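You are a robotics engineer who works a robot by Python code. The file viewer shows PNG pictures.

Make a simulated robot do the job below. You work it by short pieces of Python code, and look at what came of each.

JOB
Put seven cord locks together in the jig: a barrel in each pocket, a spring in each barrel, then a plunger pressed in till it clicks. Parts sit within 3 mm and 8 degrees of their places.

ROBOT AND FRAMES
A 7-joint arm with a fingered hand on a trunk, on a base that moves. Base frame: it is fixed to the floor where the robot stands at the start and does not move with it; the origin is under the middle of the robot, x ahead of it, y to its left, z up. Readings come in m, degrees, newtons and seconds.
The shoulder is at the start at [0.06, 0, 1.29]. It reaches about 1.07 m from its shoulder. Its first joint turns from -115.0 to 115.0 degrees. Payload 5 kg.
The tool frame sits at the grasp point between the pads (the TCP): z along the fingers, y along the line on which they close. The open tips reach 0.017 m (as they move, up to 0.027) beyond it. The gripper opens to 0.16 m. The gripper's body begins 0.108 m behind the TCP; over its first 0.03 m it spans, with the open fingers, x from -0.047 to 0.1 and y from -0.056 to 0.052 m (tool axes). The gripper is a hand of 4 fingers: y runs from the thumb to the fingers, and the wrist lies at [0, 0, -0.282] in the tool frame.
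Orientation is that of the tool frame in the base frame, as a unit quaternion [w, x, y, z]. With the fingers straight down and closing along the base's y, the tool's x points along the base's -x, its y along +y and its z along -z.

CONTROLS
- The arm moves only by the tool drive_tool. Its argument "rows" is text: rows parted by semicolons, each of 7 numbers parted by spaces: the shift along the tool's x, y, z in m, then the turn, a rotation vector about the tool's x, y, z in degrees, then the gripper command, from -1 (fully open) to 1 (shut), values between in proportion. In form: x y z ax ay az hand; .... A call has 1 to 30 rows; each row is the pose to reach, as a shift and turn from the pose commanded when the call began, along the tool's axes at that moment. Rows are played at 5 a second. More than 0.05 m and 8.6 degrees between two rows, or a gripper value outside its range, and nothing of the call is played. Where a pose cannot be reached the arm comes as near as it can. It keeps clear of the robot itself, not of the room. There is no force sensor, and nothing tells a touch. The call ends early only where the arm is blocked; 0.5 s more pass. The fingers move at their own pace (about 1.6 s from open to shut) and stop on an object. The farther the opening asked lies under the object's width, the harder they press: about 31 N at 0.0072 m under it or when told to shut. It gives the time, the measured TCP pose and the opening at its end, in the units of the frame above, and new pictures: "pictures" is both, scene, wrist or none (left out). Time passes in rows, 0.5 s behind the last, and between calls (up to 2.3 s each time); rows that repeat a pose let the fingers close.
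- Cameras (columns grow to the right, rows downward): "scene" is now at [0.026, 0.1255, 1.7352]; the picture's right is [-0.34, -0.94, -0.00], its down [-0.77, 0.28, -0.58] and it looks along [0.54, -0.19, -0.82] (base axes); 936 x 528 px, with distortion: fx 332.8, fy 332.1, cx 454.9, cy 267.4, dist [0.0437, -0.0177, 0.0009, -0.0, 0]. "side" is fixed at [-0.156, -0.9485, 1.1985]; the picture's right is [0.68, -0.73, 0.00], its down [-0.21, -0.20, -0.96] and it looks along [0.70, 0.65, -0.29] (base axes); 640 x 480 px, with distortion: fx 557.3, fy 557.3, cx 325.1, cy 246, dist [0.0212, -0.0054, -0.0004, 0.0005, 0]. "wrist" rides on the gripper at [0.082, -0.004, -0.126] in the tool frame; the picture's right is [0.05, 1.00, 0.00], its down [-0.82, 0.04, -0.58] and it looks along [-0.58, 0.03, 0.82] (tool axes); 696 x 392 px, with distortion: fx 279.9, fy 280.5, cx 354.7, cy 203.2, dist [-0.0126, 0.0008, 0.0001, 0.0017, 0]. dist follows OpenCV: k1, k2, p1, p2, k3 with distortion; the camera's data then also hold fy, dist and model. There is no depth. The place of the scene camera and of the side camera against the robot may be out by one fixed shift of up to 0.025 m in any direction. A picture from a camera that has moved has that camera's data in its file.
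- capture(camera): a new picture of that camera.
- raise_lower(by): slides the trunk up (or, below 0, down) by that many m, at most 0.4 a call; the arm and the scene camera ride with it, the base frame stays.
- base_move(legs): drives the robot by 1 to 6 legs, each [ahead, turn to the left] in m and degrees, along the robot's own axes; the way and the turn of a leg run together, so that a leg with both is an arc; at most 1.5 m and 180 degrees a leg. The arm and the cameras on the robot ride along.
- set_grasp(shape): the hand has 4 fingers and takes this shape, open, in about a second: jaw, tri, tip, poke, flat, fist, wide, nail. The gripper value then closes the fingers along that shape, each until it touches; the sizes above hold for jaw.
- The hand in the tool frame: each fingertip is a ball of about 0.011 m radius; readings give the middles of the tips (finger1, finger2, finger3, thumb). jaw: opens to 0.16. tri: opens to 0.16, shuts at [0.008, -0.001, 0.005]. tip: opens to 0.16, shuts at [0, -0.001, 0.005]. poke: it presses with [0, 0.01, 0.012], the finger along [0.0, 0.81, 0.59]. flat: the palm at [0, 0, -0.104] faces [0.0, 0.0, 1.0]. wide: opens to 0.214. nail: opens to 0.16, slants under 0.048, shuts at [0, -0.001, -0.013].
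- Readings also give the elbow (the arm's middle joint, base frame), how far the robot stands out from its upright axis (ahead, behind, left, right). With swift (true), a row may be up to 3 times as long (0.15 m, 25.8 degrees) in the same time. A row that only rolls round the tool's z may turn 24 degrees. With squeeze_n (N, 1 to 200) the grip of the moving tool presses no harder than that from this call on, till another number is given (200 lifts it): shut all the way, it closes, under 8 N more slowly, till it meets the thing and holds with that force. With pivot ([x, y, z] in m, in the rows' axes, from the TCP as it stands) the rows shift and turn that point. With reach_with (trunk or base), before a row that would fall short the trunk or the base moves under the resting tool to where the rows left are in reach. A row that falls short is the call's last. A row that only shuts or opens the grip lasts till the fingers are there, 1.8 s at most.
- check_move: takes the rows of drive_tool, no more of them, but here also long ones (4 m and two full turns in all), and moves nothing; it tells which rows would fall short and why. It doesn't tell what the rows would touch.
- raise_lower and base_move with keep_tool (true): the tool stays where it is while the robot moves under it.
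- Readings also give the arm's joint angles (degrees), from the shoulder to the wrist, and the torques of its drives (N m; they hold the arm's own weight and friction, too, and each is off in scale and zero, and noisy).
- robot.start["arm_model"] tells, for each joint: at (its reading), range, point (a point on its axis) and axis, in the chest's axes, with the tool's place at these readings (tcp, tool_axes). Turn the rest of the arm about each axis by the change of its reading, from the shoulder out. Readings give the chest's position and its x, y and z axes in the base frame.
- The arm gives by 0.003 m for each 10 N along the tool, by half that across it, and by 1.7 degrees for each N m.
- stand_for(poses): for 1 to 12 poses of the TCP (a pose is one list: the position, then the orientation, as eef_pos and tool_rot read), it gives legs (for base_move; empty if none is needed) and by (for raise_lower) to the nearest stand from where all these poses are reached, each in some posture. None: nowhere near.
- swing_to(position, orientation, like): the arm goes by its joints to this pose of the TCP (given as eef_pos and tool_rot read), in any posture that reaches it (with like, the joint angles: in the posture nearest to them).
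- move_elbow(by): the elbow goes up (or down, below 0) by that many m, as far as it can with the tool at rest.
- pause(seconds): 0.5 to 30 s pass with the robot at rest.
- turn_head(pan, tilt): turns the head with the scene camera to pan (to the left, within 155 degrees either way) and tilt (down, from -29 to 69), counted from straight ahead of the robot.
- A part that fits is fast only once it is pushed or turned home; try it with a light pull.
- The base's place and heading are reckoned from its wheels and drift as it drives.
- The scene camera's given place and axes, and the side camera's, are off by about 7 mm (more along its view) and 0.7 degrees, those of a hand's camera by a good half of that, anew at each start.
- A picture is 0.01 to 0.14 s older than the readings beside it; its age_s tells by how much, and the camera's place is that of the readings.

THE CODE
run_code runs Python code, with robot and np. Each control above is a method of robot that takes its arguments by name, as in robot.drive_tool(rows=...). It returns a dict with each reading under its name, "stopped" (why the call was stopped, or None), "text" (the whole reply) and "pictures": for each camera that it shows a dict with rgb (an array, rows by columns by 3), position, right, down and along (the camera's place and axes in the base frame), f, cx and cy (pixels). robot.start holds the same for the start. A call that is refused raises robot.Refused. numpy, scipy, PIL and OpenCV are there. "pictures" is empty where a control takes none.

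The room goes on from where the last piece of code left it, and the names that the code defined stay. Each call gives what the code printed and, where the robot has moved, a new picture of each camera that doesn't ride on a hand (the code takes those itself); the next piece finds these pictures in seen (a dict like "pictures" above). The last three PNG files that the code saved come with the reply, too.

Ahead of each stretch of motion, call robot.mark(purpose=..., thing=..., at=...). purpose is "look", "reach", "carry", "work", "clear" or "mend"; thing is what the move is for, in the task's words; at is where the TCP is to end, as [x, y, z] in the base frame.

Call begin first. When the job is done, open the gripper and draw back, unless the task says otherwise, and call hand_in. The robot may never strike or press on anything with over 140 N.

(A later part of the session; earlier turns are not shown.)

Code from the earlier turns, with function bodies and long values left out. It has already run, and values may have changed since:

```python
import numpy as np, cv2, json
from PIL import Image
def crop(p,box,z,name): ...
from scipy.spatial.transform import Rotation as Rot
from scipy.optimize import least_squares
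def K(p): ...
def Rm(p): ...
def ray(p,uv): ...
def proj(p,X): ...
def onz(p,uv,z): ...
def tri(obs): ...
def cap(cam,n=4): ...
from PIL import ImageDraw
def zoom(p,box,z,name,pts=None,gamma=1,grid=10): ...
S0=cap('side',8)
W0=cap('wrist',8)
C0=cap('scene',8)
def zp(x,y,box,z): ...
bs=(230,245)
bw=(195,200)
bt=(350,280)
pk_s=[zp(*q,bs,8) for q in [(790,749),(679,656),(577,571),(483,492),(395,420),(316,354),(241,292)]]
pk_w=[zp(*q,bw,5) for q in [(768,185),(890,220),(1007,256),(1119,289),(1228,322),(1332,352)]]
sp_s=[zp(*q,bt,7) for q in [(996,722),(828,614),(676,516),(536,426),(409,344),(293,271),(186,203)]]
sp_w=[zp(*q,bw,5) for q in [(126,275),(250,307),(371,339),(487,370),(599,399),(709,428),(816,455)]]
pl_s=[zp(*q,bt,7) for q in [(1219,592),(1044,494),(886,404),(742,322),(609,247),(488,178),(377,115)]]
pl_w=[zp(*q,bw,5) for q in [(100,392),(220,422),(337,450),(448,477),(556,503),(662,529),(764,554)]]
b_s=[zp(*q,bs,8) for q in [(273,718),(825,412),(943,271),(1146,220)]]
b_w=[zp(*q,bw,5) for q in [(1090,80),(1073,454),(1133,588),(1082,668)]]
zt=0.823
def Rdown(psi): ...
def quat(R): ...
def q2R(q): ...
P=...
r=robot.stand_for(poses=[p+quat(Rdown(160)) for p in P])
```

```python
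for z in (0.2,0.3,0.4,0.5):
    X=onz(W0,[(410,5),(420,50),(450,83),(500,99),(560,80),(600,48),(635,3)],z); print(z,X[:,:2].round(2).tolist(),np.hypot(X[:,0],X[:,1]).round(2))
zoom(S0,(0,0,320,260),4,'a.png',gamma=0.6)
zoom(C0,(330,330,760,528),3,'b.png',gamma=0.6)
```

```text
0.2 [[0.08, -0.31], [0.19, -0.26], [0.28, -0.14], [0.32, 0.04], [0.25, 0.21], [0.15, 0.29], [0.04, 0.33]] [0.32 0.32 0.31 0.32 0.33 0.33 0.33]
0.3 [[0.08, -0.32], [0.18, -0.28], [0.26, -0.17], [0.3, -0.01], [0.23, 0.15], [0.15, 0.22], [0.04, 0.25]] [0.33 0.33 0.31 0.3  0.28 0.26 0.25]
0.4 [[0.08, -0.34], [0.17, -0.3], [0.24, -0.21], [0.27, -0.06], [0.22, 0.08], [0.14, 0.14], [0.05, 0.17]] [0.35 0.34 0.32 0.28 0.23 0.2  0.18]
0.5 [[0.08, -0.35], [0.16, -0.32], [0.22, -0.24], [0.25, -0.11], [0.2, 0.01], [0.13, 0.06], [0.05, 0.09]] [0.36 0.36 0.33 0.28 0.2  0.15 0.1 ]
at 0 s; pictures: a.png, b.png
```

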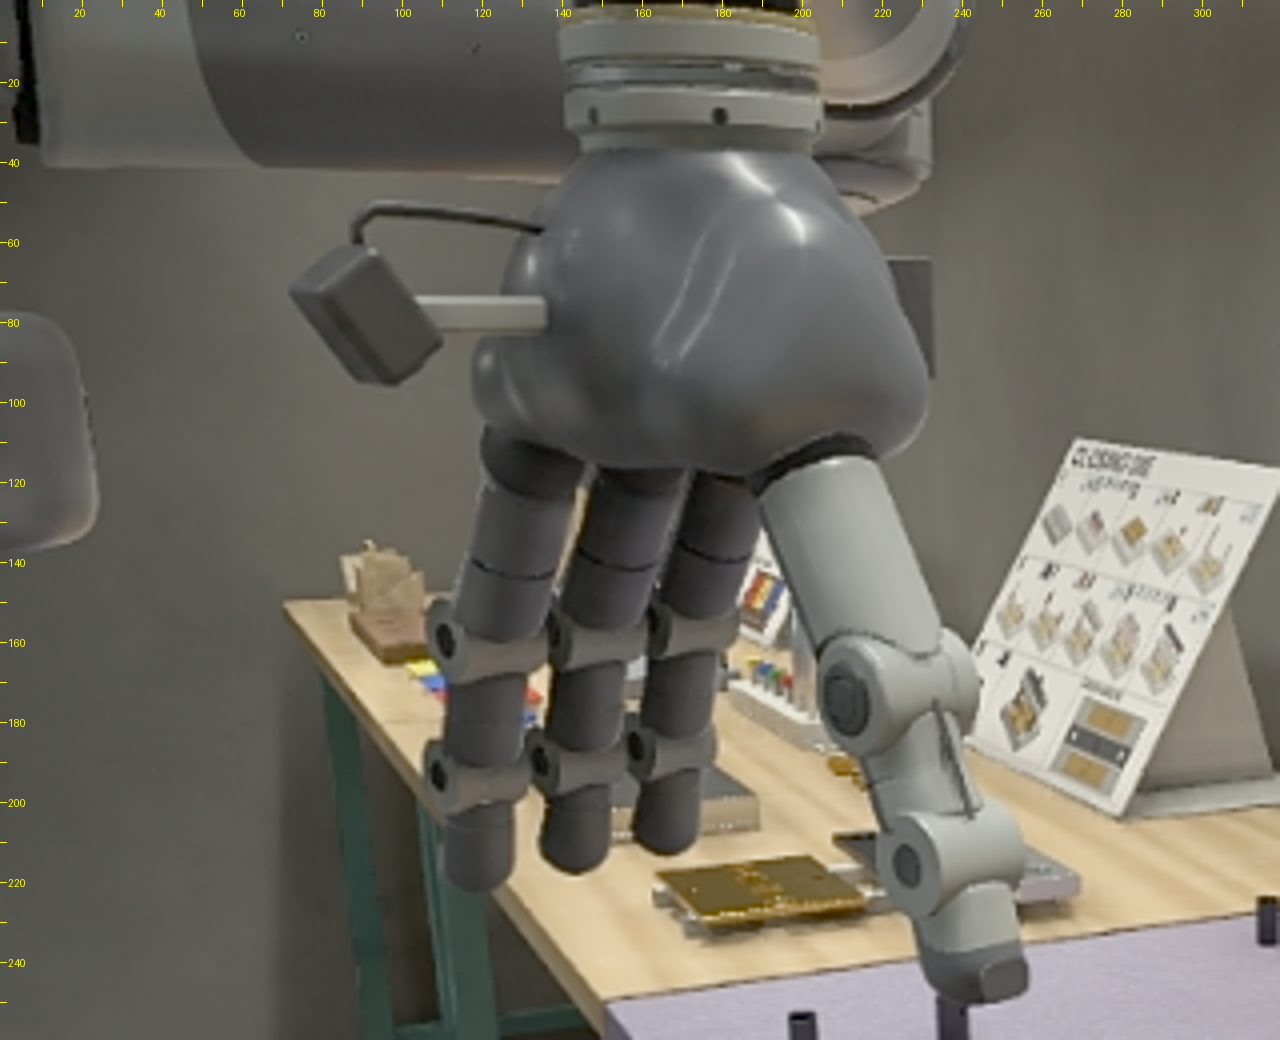

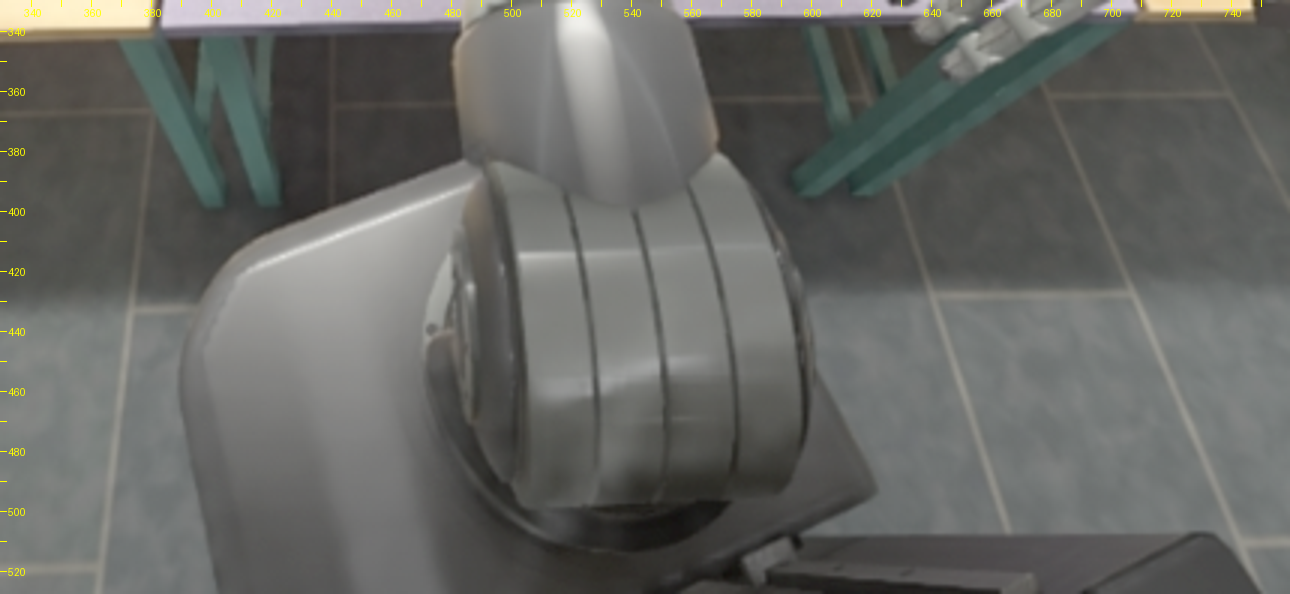

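```python
robot.mark(purpose='reach',thing='barrel',at=[0.35,-0.357,0.848])
r=robot.base_move(legs=[[0,-67],[0.14,0],[0,47]])
print(r['text'])
r=robot.set_grasp(shape='tip')
print(r['text'])
W1=cap('wrist',4)
zoom(W1,(0,0,696,392),2,'a.png',grid=0)
last=r
```

```text
clock: 6.5
eef_pos: [0.0487, -0.6208, 1.0475]
tool_rot: [0.0, 0.183, 0.983, 0.001]
opening: 0.16
shape: jaw
fingertips: [[0.0303, 0.0901, 0.0067], [0.0005, 0.0906, 0.0066], [-0.0305, 0.0898, 0.0073], [-0.0003, -0.0924, 0.0039]]
joint angles: [17.4, 92.5, -96.9, 117.3, 48.0, 120.1, 94.4]
joint torques: [-0.95, -23.17, -13.79, -0.18, -0.19, 0.0, -0.01]
elbow: [0.3864, -0.4242, 1.2797]
trunk travel left (down, up): [-0.899, 0.091]
robot x, y, heading: [0.0514, -0.132, -21.0]
stands out: [0.495, 0.302, 0.345, 0.567]
chest position: [0.0507, -0.1313, 1.2894]
chest axes: [[0.9338, -0.3579, 0.0001], [0.3579, 0.9338, 0.0003], [-0.0002, -0.0003, 1.0]]
head pan, tilt: [-19.8, 54.9]
clock: 7.4
eef_pos: [0.0484, -0.6206, 1.0476]
tool_rot: [0.0, 0.183, 0.983, 0.001]
opening: 0.16
shape: tip
fingertips: [[0.0304, 0.122, -0.0117], [0.0005, 0.0906, 0.0066], [-0.0296, 0.1216, -0.0121], [-0.0007, -0.0931, 0.0044]]
joint angles: [17.4, 92.4, -96.9, 117.3, 48.0, 120.1, 94.4]
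joint torques: [-1.08, -22.73, -13.4, 0.26, -0.18, -0.11, 0.05]
elbow: [0.3847, -0.4254, 1.2793]
trunk travel left (down, up): [-0.899, 0.091]
robot x, y, heading: [0.0514, -0.132, -21.0]
stands out: [0.496, 0.302, 0.345, 0.567]
chest position: [0.051, -0.1311, 1.2894]
chest axes: [[0.9333, -0.3591, -0.0001], [0.3591, 0.9333, 0.0001], [0.0, -0.0001, 1.0]]
head pan, tilt: [-19.8, 54.9]
at 7 s; pictures: scene, side, a.png
```

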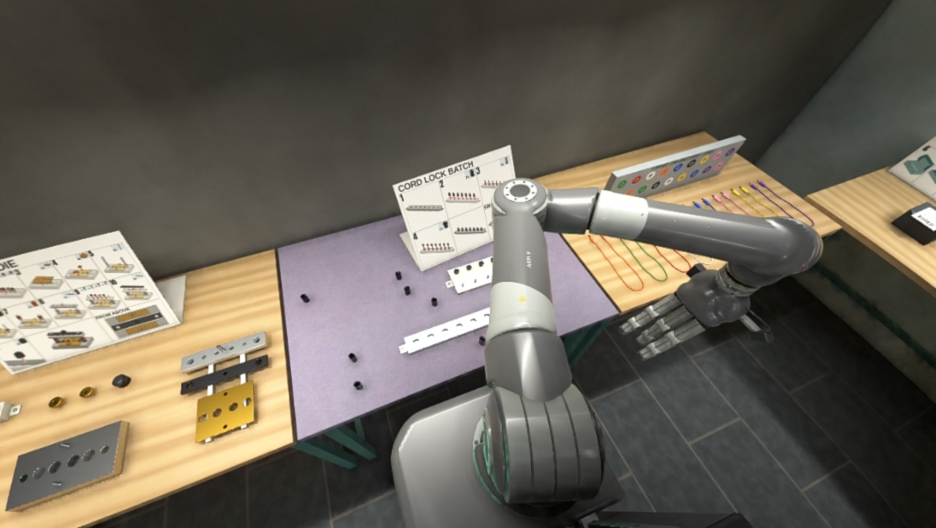

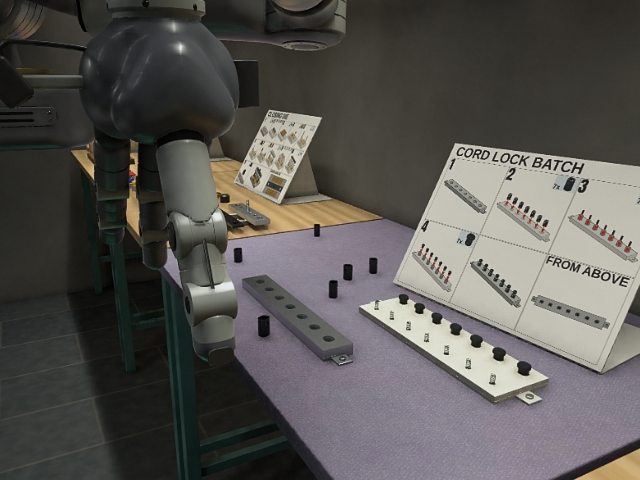

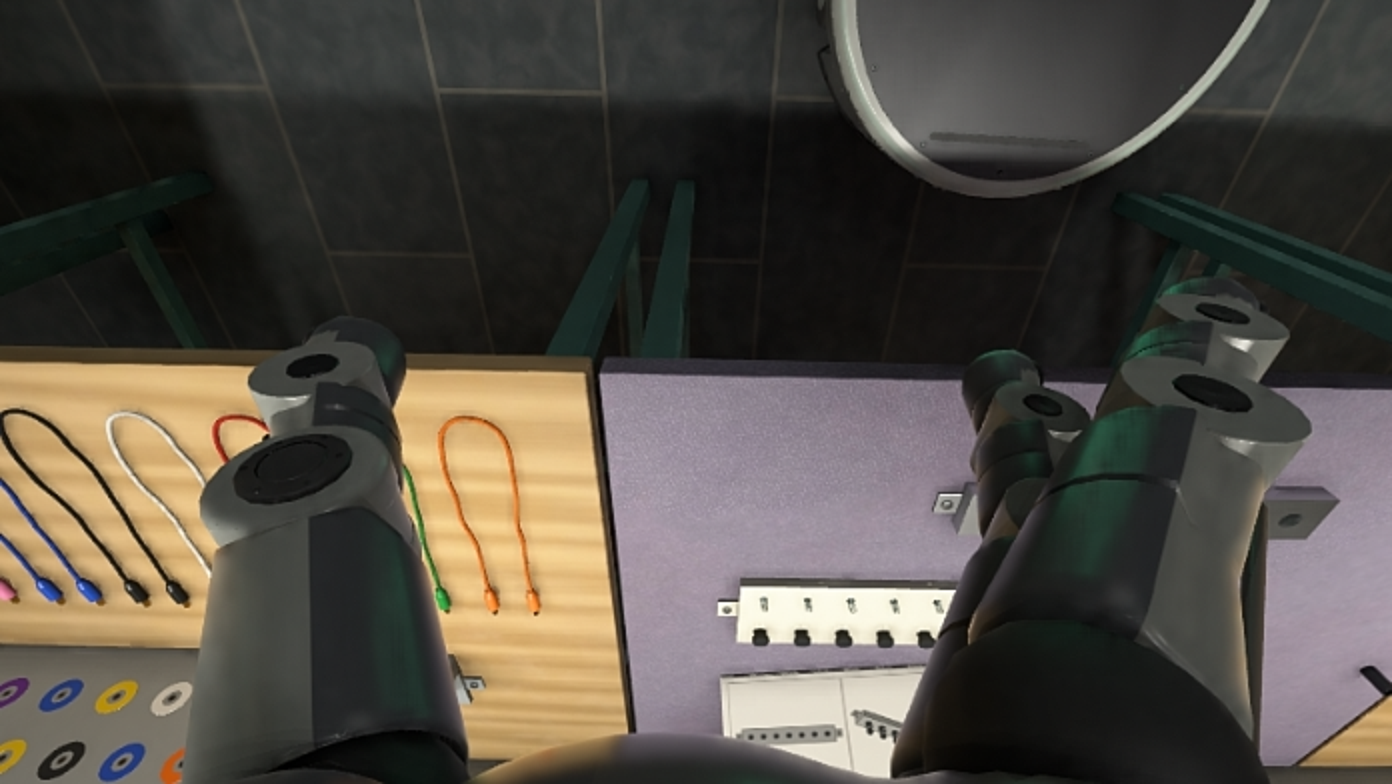

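```python
from scipy.spatial.transform import Slerp
ST={'P':np.array(last['eef_pos'],float),'R':q2R(last['tool_rot']),'w':0.16,'last':last}
LOG=[]
def gcmd(w): return float(np.clip(1-2*w/0.16,-1,1))
def rows_of(poses):
    P0,R0=ST['P'],ST['R'];out=[]
    for P,R,w in poses:
        d=R0.T@(P-P0); rv=Rot.from_matrix(R0.T@R).as_rotvec(degrees=True)
        out.append('%.5f %.5f %.5f %.3f %.3f %.3f %.4f'%(*d,*rv,gcmd(w)))
    return ';'.join(out)
def play(poses,**kw):
    for i in range(0,len(poses),30):
        ch=poses[i:i+30]
        r=robot.drive_tool(rows=rows_of(ch),**kw)
        ST['P'],ST['R'],ST['w']=np.array(ch[-1][0],float),ch[-1][1],ch[-1][2]; ST['last']=r
        LOG.append((ST['P'].copy(),ST['R'].copy(),ST['w'],r))
        if r['stopped']:
            print('STOPPED',r['text']); raise RuntimeError('stopped')
    return r
def path(pts,R1=None,w1=None,step=0.035,rstep=7.0,blend=0.03,rot_span=(0,1),w_span=(0,1),nmin=2):
    # smooth path from the commanded pose through pts, corners rounded, eased at both ends
    P0,R0,w0=ST['P'],ST['R'],ST['w']
    R1=R0 if R1 is None else R1; w1=w0 if w1 is None else w1
    V=[P0]+[np.array(p,float) for p in pts]; D=[V[0]]
    for i in range(1,len(V)-1):
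        a,b,c=V[i-1],V[i],V[i+1]; la,lc=np.linalg.norm(b-a),np.linalg.norm(c-b)
        p0=b+(a-b)*min(blend,la/2)/max(la,1e-9); p2=b+(c-b)*min(blend,lc/2)/max(lc,1e-9)
        for t in np.linspace(0,1,12): D.append((1-t)**2*p0+2*t*(1-t)*b+t*t*p2)
    D.append(V[-1]); D=np.array(D); L=np.r_[0,np.cumsum(np.linalg.norm(np.diff(D,axis=0),axis=1)+1e-9)]
    rv=Rot.from_matrix(R0.T@R1).as_rotvec(); ang=np.degrees(np.linalg.norm(rv))
    for n in range(nmin,200):
        t=np.arange(0,n+1)/n; u=0.35*t+0.65*(3*t*t-2*t**3)
        fr=np.clip((u-rot_span[0])/(rot_span[1]-rot_span[0]),0,1)
        if np.diff(u).max()*L[-1]<=step and np.diff(fr).max()*ang<=rstep: break
    fw=np.clip((u-w_span[0])/(w_span[1]-w_span[0]),0,1)
    out=[]
    for k in range(1,n+1):
        P=np.array([np.interp(u[k]*L[-1],L,D[:,j]) for j in range(3)])
        out.append((P,R0@Rot.from_rotvec(rv*fr[k]).as_matrix(),w0+(w1-w0)*fw[k]))
    return out
def psi_of(R): return np.degrees(np.arctan2(R[1,1],R[0,1]))%360
def show(r=None):
    r=r or ST['last']; Rr=q2R(r['tool_rot'])
    print('t',r['clock'],'pos',r['eef_pos'],'err mm',((np.array(r['eef_pos'])-ST['P'])*1000).round(1),'rot err',Rot.from_matrix(Rr@ST['R'].T).as_rotvec(degrees=True).round(2),'psi %.1f'%psi_of(Rr),'open',r['opening'])
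    print('  tips',r['fingertips'][1],r['fingertips'][3],'q',r['joint angles'],'tq',r['joint torques'],'trunk',r['chest position'])
ps=path([[0.25,-0.48,1.02],[0.345,-0.375,0.925]],Rdown(168),0.04,step=0.045,rstep=8,blend=0.1)
print(len(ps)); print(robot.check_move(rows=rows_of(ps))['text'])
```

```text
17
every row is in reach
fingertips at the last pose, as now bent (base frame): [[0.218, -0.379, 0.935], [0.256, -0.356, 0.916], [0.231, -0.32, 0.935], [0.435, -0.394, 0.919]]
at 7 s; pictures: scene, side
```

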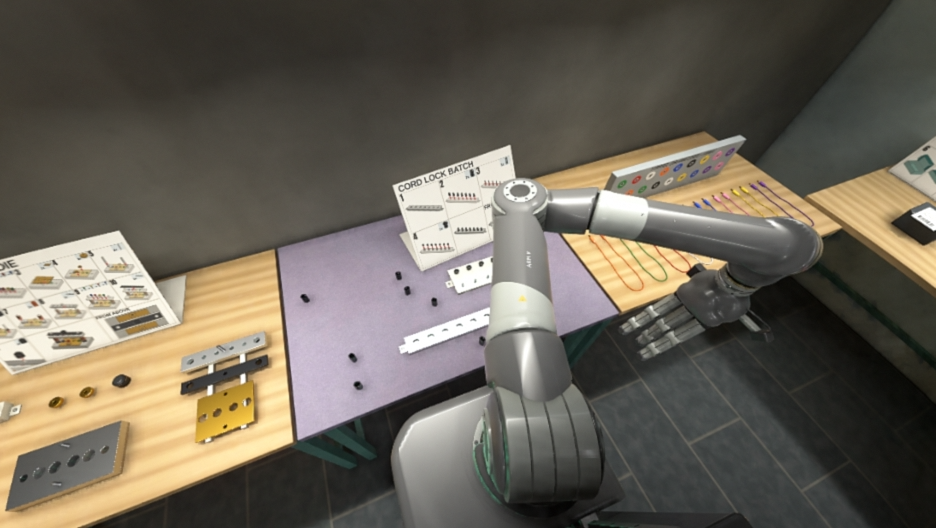

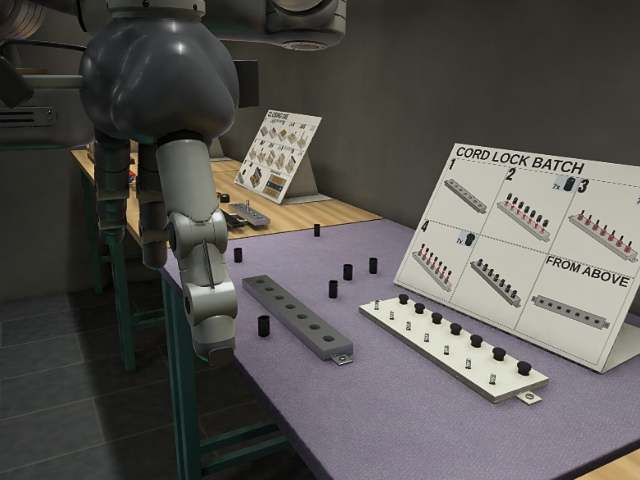

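```python
VIEWS={}
def snap(name,n=4,side=True):
    r=ST['last']
    v={'w':cap('wrist',n),'P':np.array(r['eef_pos']),'R':q2R(r['tool_rot']),'cmdP':ST['P'].copy(),'cmdR':ST['R'].copy(),'r':r}
    if side: v['s']=cap('side',n)
    VIEWS[name]=v; return v
robot.mark(purpose='reach',thing='barrel',at=[0.35,-0.357,0.848])
play(path([[0.30,-0.43,0.98]],Rdown(140),0.08,step=0.045,rstep=8)); show()
v=snap('v1')
zoom(v['w'],(0,0,696,392),2,'a.png',grid=20)
```

```text
t 10.3 pos [0.3002, -0.4299, 0.9787] err mm [ 0.2  0.1 -1.3] rot err [-0.3   0.11  0.16] psi 140.2 open 0.0776
  tips [-0.0005, 0.0471, 0.0065] [0.0001, -0.0531, 0.0037] q [-37.5, 92.7, -85.7, 140.5, 60.5, 108.0, 60.9] tq [-1.09, -18.48, -11.89, 0.74, -0.26, -0.05, 0.05] trunk [0.051, -0.1311, 1.2894]
at 10 s; pictures: scene, side, a.png
```

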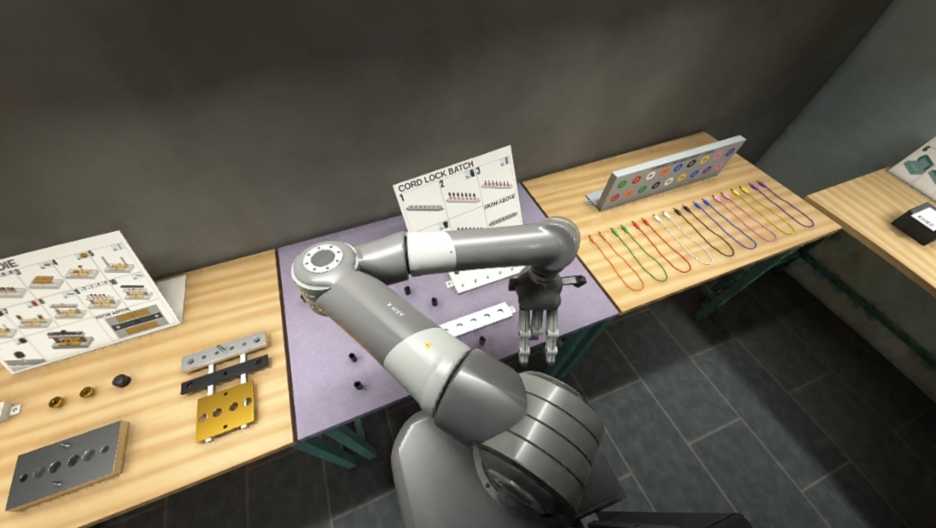

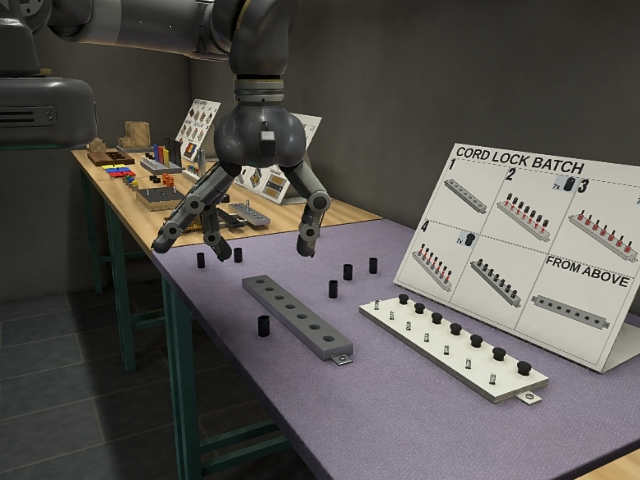

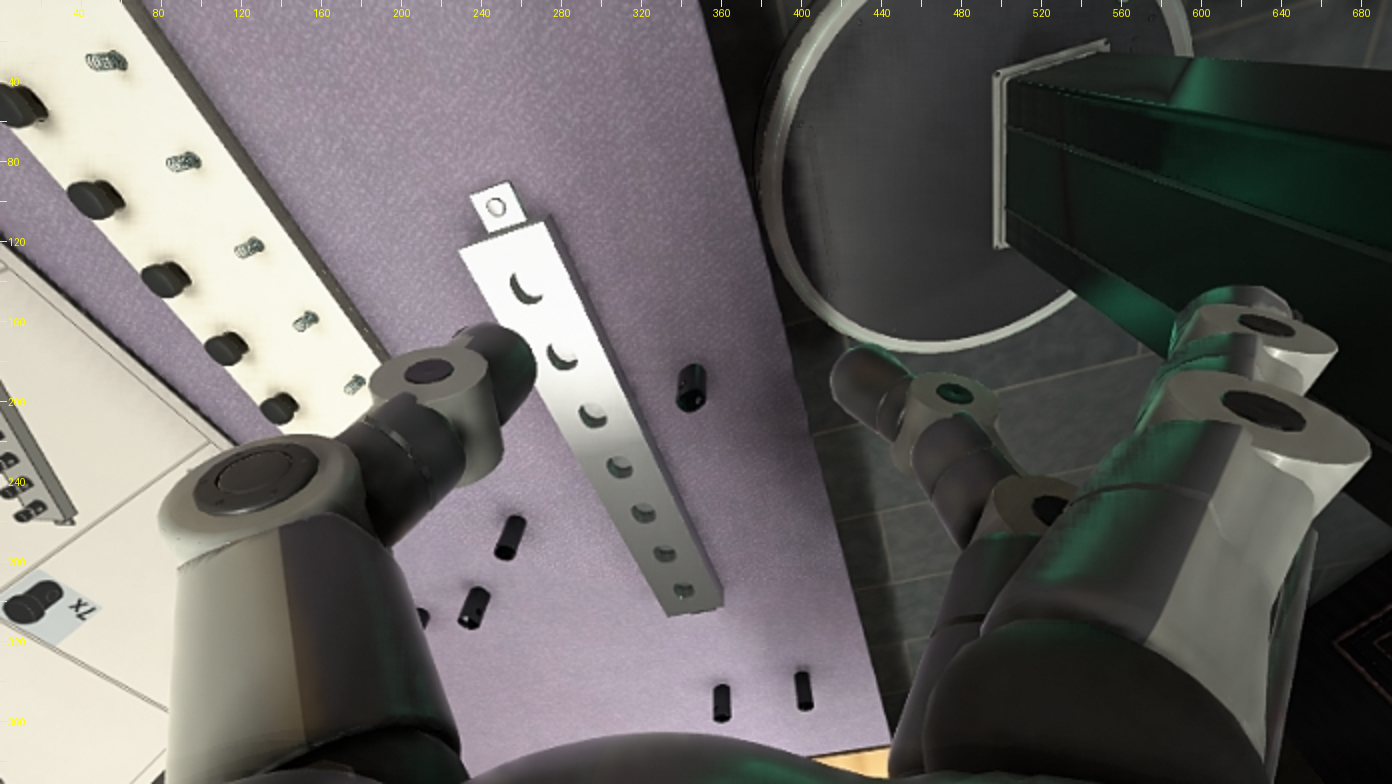

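```python
v=VIEWS['v1']
zoom(v['w'],(220,85,370,315),5,'a.png',gamma=0.8)
zoom(v['w'],(325,170,365,215),20,'b.png',gamma=0.45,grid=5)
zoom(v['w'],(0,10,200,230),5,'c.png',gamma=0.6)
```

```text
at 10 s; pictures: a.png, b.png, c.png
```

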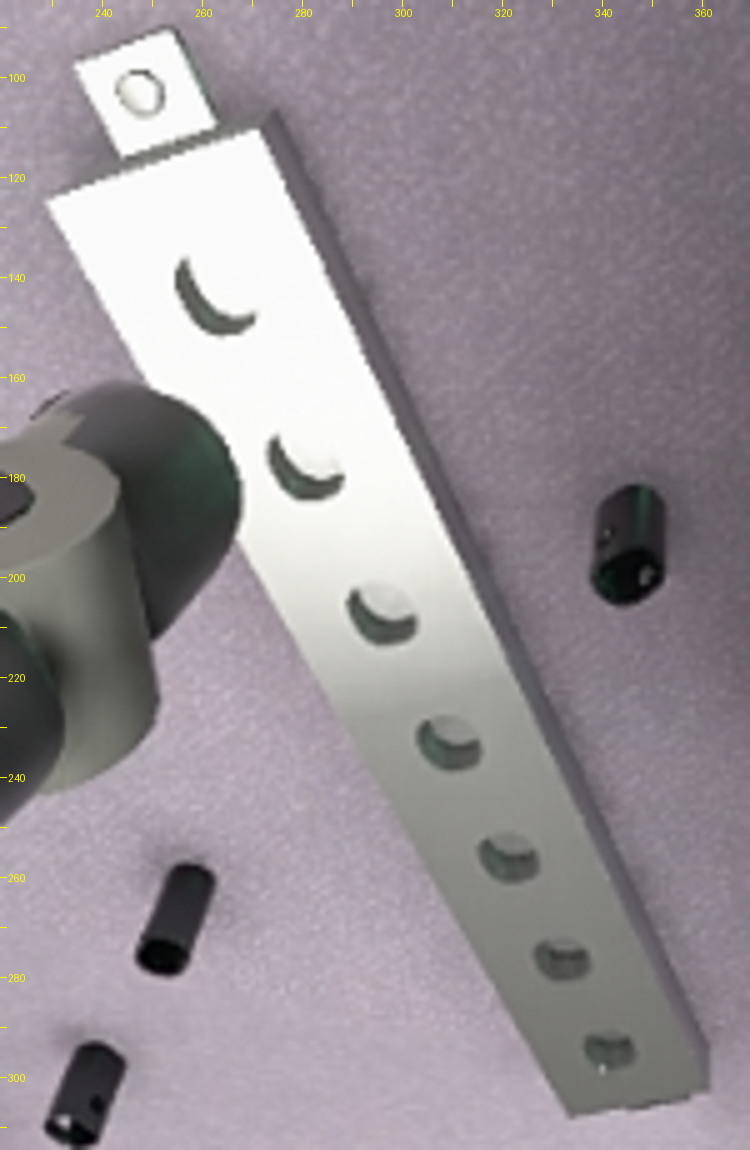

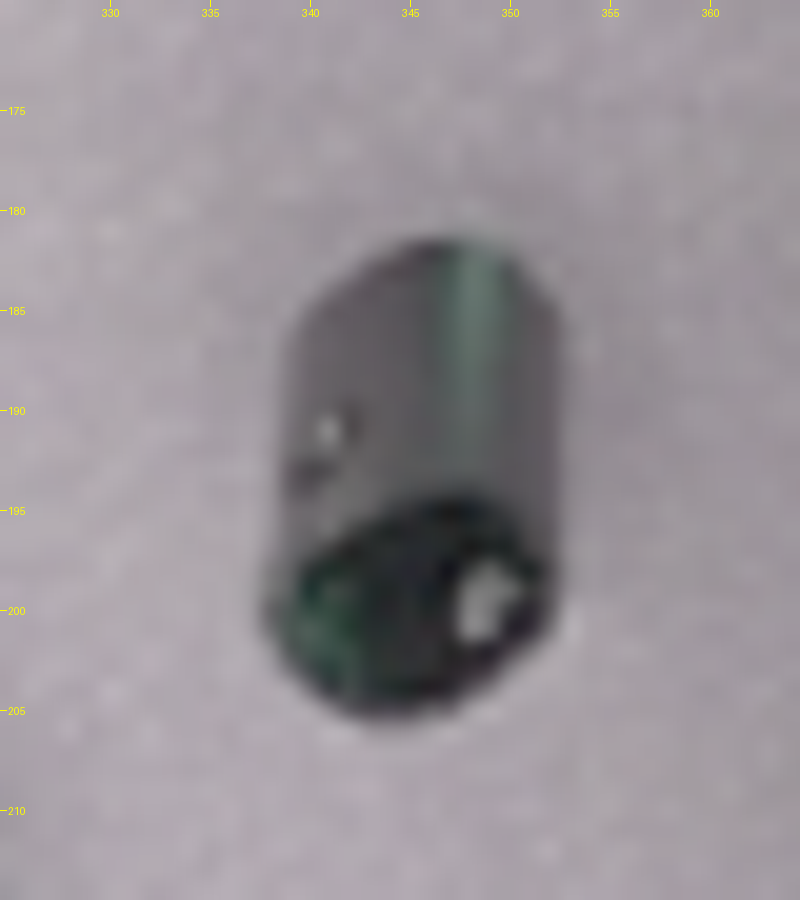

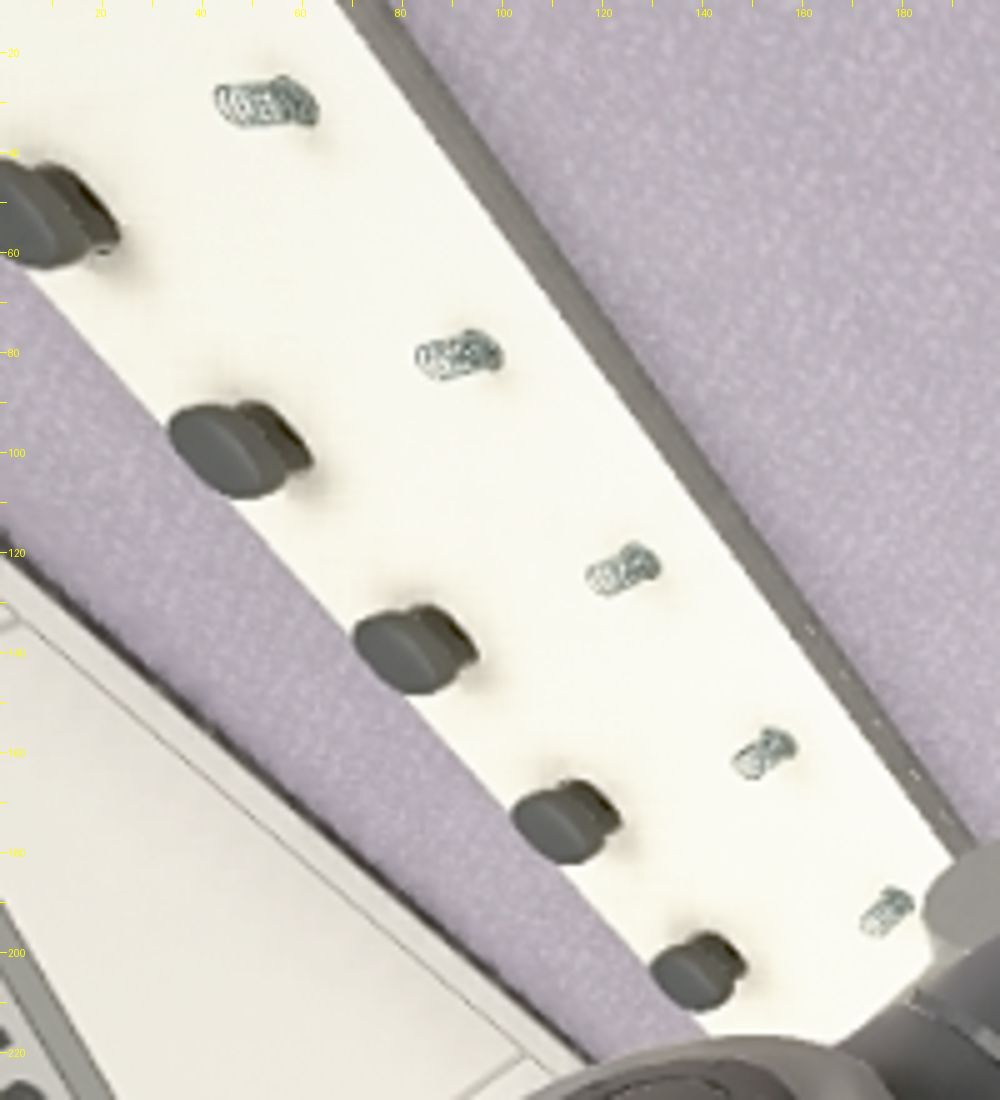

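```python
from scipy.ndimage import map_coordinates, gaussian_filter
from scipy.spatial import ConvexHull
def gray(p):
    if 'g' not in p: p['g']=p['rgb'].astype(float)@[0.3,0.5,0.2]
    return p['g']
def fproj(p,X,d=None):
    # fast projection; d = camera correction (3 shift m, 3 rot rad) in the camera's own axes
    if '_R' not in p: p['_R']=Rm(p)
    Y=(np.asarray(X,float).reshape(-1,3)-p['position'])@p['_R'].T
    if d is not None: Y=(Y-d[:3])@Rot.from_rotvec(d[3:6]).as_matrix()
    x=Y[:,0]/Y[:,2];y=Y[:,1]/Y[:,2];k1,k2,p1,p2,k3=p['dist'];r2=x*x+y*y;c=1+k1*r2+k2*r2*r2+k3*r2**3
    return np.c_[p['f']*(x*c+2*p1*x*y+p2*(r2+2*x*x))+p['cx'],p['fy']*(y*c+p1*(r2+2*y*y)+2*p2*x*y)+p['cy']]
def corr(p,d):
    q={k:v for k,v in p.items() if k!='_R'}; R=Rm(p)
    q['position']=p['position']+R.T@d[:3]; R2=Rot.from_rotvec(d[3:6]).as_matrix().T@R
    q['right'],q['down'],q['along']=R2; return q
def edge_find(g,pts,nrm,search=2.5,pol=1,minG=6):
    # pol=1: brighter along the normal, -1: darker, 0: either
    t=np.arange(-search-1,search+1.01,0.1); Q=pts[:,None,:]+t[None,:,None]*nrm[:,None,:]
    tg=np.c_[-nrm[:,1],nrm[:,0]]
    I=np.mean([map_coordinates(g,[(Q+o*tg[:,None,:])[...,1],(Q+o*tg[:,None,:])[...,0]],order=1,mode='nearest') for o in(-.5,0,.5)],0)
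    from scipy.ndimage import gaussian_filter1d
    G=gaussian_filter1d(I,5,axis=1,order=1)*10
    G=np.abs(G) if pol==0 else G*pol
    m=np.abs(t)<=search; Gm=np.where(m[None],G,-1e9); k=Gm.argmax(1); ii=np.arange(len(pts))
    a,b,c=G[ii,k-1],G[ii,k],G[ii,k+1]; off=np.clip(0.5*(a-c)/np.minimum(a-2*b+c,-1e-9),-1,1)
    tt=t[k]+0.1*off; H,Wd=g.shape
    ok=(b>minG)&(np.abs(tt)<search-0.1)&(pts[:,0]>3)&(pts[:,0]<Wd-4)&(pts[:,1]>3)&(pts[:,1]<H-4)
    return pts+tt[:,None]*nrm,ok,b
TH=np.linspace(0,2*np.pi,96,endpoint=False)
def ring(a,b,z,e=2.0):
    # a: half length along local x (long), b: along local y (narrow)
    c,s_=np.cos(TH),np.sin(TH); return np.c_[a*np.sign(c)*np.abs(c)**(2/e),b*np.sign(s_)*np.abs(s_)**(2/e),np.full(len(TH),z)]
def Rz(deg): a=np.radians(deg); return np.array([[np.cos(a),-np.sin(a),0],[np.sin(a),np.cos(a),0],[0,0,1.]])
def place(M,x,y,z,psi): return M@Rz(psi-90).T+[x,y,z]   # psi = heading of the narrow axis
def hull_samples(uv,ds=1.0):
    h=ConvexHull(uv); V=uv[h.vertices]; V2=np.r_[V,V[:1]]; seg=np.diff(V2,axis=0); l=np.linalg.norm(seg,axis=1); L=np.r_[0,np.cumsum(l)]
    u=np.arange(0,L[-1],ds); k=np.searchsorted(L,u,side='right')-1
    pts=V2[k]+seg[k]*((u-L[k])/l[k])[:,None]; n=np.c_[seg[k,1],-seg[k,0]]/l[k][:,None]
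    return pts,n
def sil_res(uv,q,n): return (uv@n.T).max(0)-(q*n).sum(1)
SH={'a':0.0085,'b':0.0068,'h':0.028,'e':2.0,'zt':0.823}
def barrel(sh=SH): return np.r_[ring(sh['a'],sh['b'],0,sh['e']),ring(sh['a'],sh['b'],sh['h'],sh['e'])]
def fit_sil(ps,fn,x0,iters=(3,2,1.5,1.5),masks=None,pol=1,prior=None,minG=6):
    x=np.array(x0,float)
    for srch in iters:
        E=[]
        for i,p in enumerate(ps):
            pts,n=hull_samples(fproj(p,fn(x,i))); q,ok,G=edge_find(gray(p),pts,n,srch,pol,minG)
            if masks and masks[i] is not None: ok&=masks[i](q,n)
            E.append((q[ok],n[ok]))
        f=lambda x:np.concatenate([sil_res(fproj(p,fn(x,i)),*E[i]) for i,p in enumerate(ps)]+([prior(x)] if prior else []))
        o=least_squares(f,x,loss='soft_l1',f_scale=0.25,x_scale='jac',diff_step=None); x=o.x
    return x,np.sqrt(np.mean(o.fun**2)),E,o
p=VIEWS['v1']['w']
print(onz(p,(345,199.8),0.851),onz(p,(345.7,186),0.823))
for ps0 in (70,95,120):
    fn=lambda x,i: place(barrel({**SH,'a':x[3]/1e3,'b':x[4]/1e3,'h':x[5]/1e3}),x[0]/1e3,x[1]/1e3,0.823,x[2])
    c=onz(p,(345,199.8),0.851)*1e3
    x,rms,E,o=fit_sil([p],fn,[c[0],c[1],ps0,8.5,6.8,28]); print(x.round(2),rms)
zoom(p,(325,170,365,215),20,'b.png',gamma=0.45,grid=5,pts=np.r_[E[0][0],fproj(p,fn(x,0))[::3]])
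```

```text
[ 0.36328952 -0.36263267  0.851     ] [ 0.36295086 -0.36307775  0.823     ]
[ 364.69 -360.87  111.56    9.45    7.84   23.14] 0.11541923978265109
[ 364.69 -360.87  111.57    9.45    7.84   23.14] 0.11542191490267009
[ 364.61 -360.97  109.53    9.34    7.8    23.48] 0.11465620548643722
at 10 s; pictures: b.png
```

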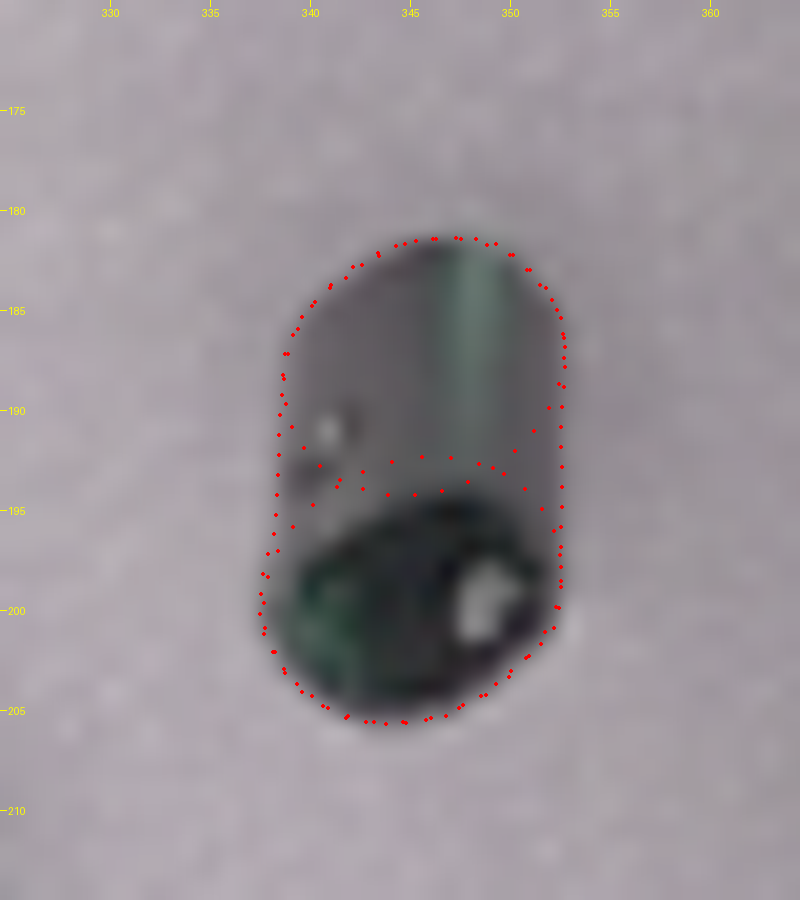

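```python
for ps0 in (70,95,120):
    fn=lambda x,i: place(barrel({**SH,'a':x[3]/1e3,'b':x[4]/1e3,'h':0.0275}),x[0]/1e3,x[1]/1e3,0.823,x[2])
    x,rms,E,o=fit_sil([p],fn,[c[0],c[1],ps0,8.5,6.8]); print(x.round(2),rms)
robot.mark(purpose='reach',thing='barrel',at=[0.363,-0.362,0.846])
play(path([[0.355,-0.37,0.94],[0.363,-0.362,0.895]],Rdown(92),0.036,step=0.035,rstep=8,blend=0.05)); show()
v=snap('v2')
zoom(v['w'],(0,0,696,392),2,'a.png',grid=20)
```

```text
[ 363.66 -362.07   82.82    8.5     6.93] 0.16261240329797425
[ 363.66 -362.07   83.15    8.51    6.93] 0.16295728659147188
[ 363.66 -362.07   83.26    8.51    6.93] 0.1632760255300897
t 12.8 pos [0.363, -0.3613, 0.8936] err mm [ 0.   0.7 -1.4] rot err [-0.11 -0.    0.06] psi 92.1 open 0.0341
  tips [0.0008, 0.0247, 0.0049] [-0.0007, -0.0295, 0.0027] q [-55.2, 103.1, -74.0, 138.9, 75.6, 108.9, 126.3] tq [-1.37, -17.08, -11.65, 5.15, -0.17, 0.0, 0.05] trunk [0.053, -0.131, 1.2897]
at 13 s; pictures: scene, side, a.png
```

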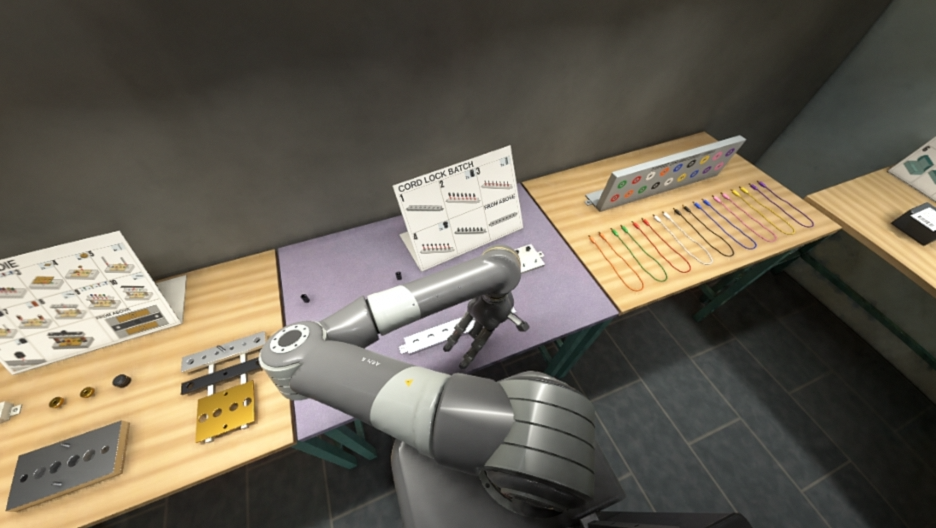

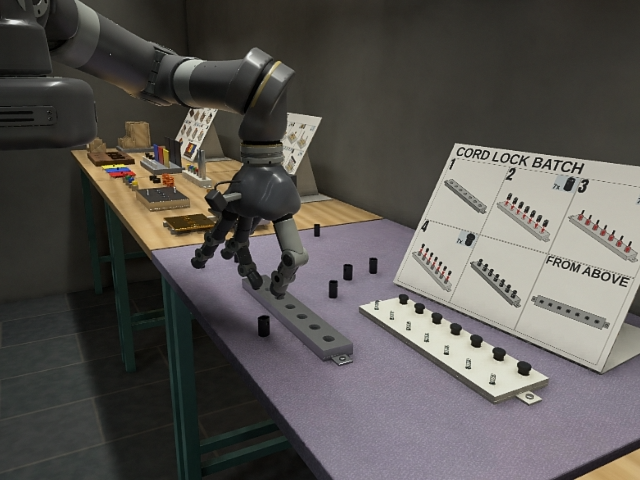

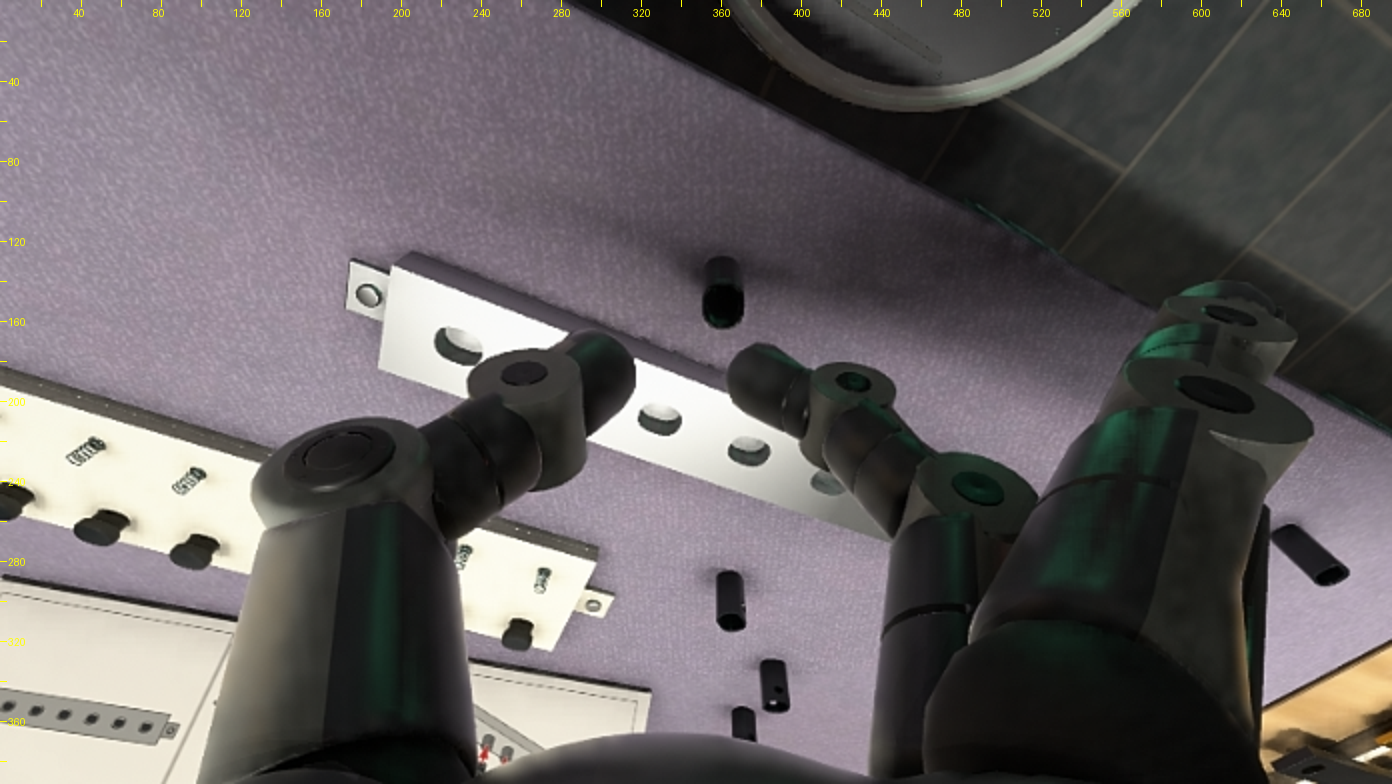

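```python
v=VIEWS['v2'];print(v['r']['text'])
zoom(v['w'],(165,115,445,275),5,'a.png',gamma=0.8)
zoom(v['w'],(335,120,385,170),18,'b.png',gamma=0.45,grid=5)
zoom(v['w'],(0,175,320,335),4.5,'c.png',gamma=0.8)
```

```text
clock: 12.8
eef_pos: [0.363, -0.3613, 0.8936]
tool_rot: [0.0, -0.018, 1.0, -0.001]
opening: 0.0341
shape: tip
fingertips: [[0.0299, 0.1218, -0.0126], [0.0008, 0.0247, 0.0049], [-0.0297, 0.1217, -0.0129], [-0.0007, -0.0295, 0.0027]]
joint angles: [-55.2, 103.1, -74.0, 138.9, 75.6, 108.9, 126.3]
joint torques: [-1.37, -17.08, -11.65, 5.15, -0.17, 0.0, 0.05]
elbow: [0.4374, 0.0257, 1.1906]
joints allow a turn about the tool's z of: [10.0, -300.0]
trunk travel left (down, up): [-0.899, 0.091]
robot x, y, heading: [0.0514, -0.132, -21.0]
stands out: [0.438, 0.302, 0.357, 0.345]
chest position: [0.053, -0.131, 1.2897]
chest axes: [[0.9334, -0.3589, -0.0001], [0.3589, 0.9334, -0.0002], [0.0002, 0.0002, 1.0]]
head pan, tilt: [-19.8, 54.9]
at 13 s; pictures: a.png, b.png, c.png
```

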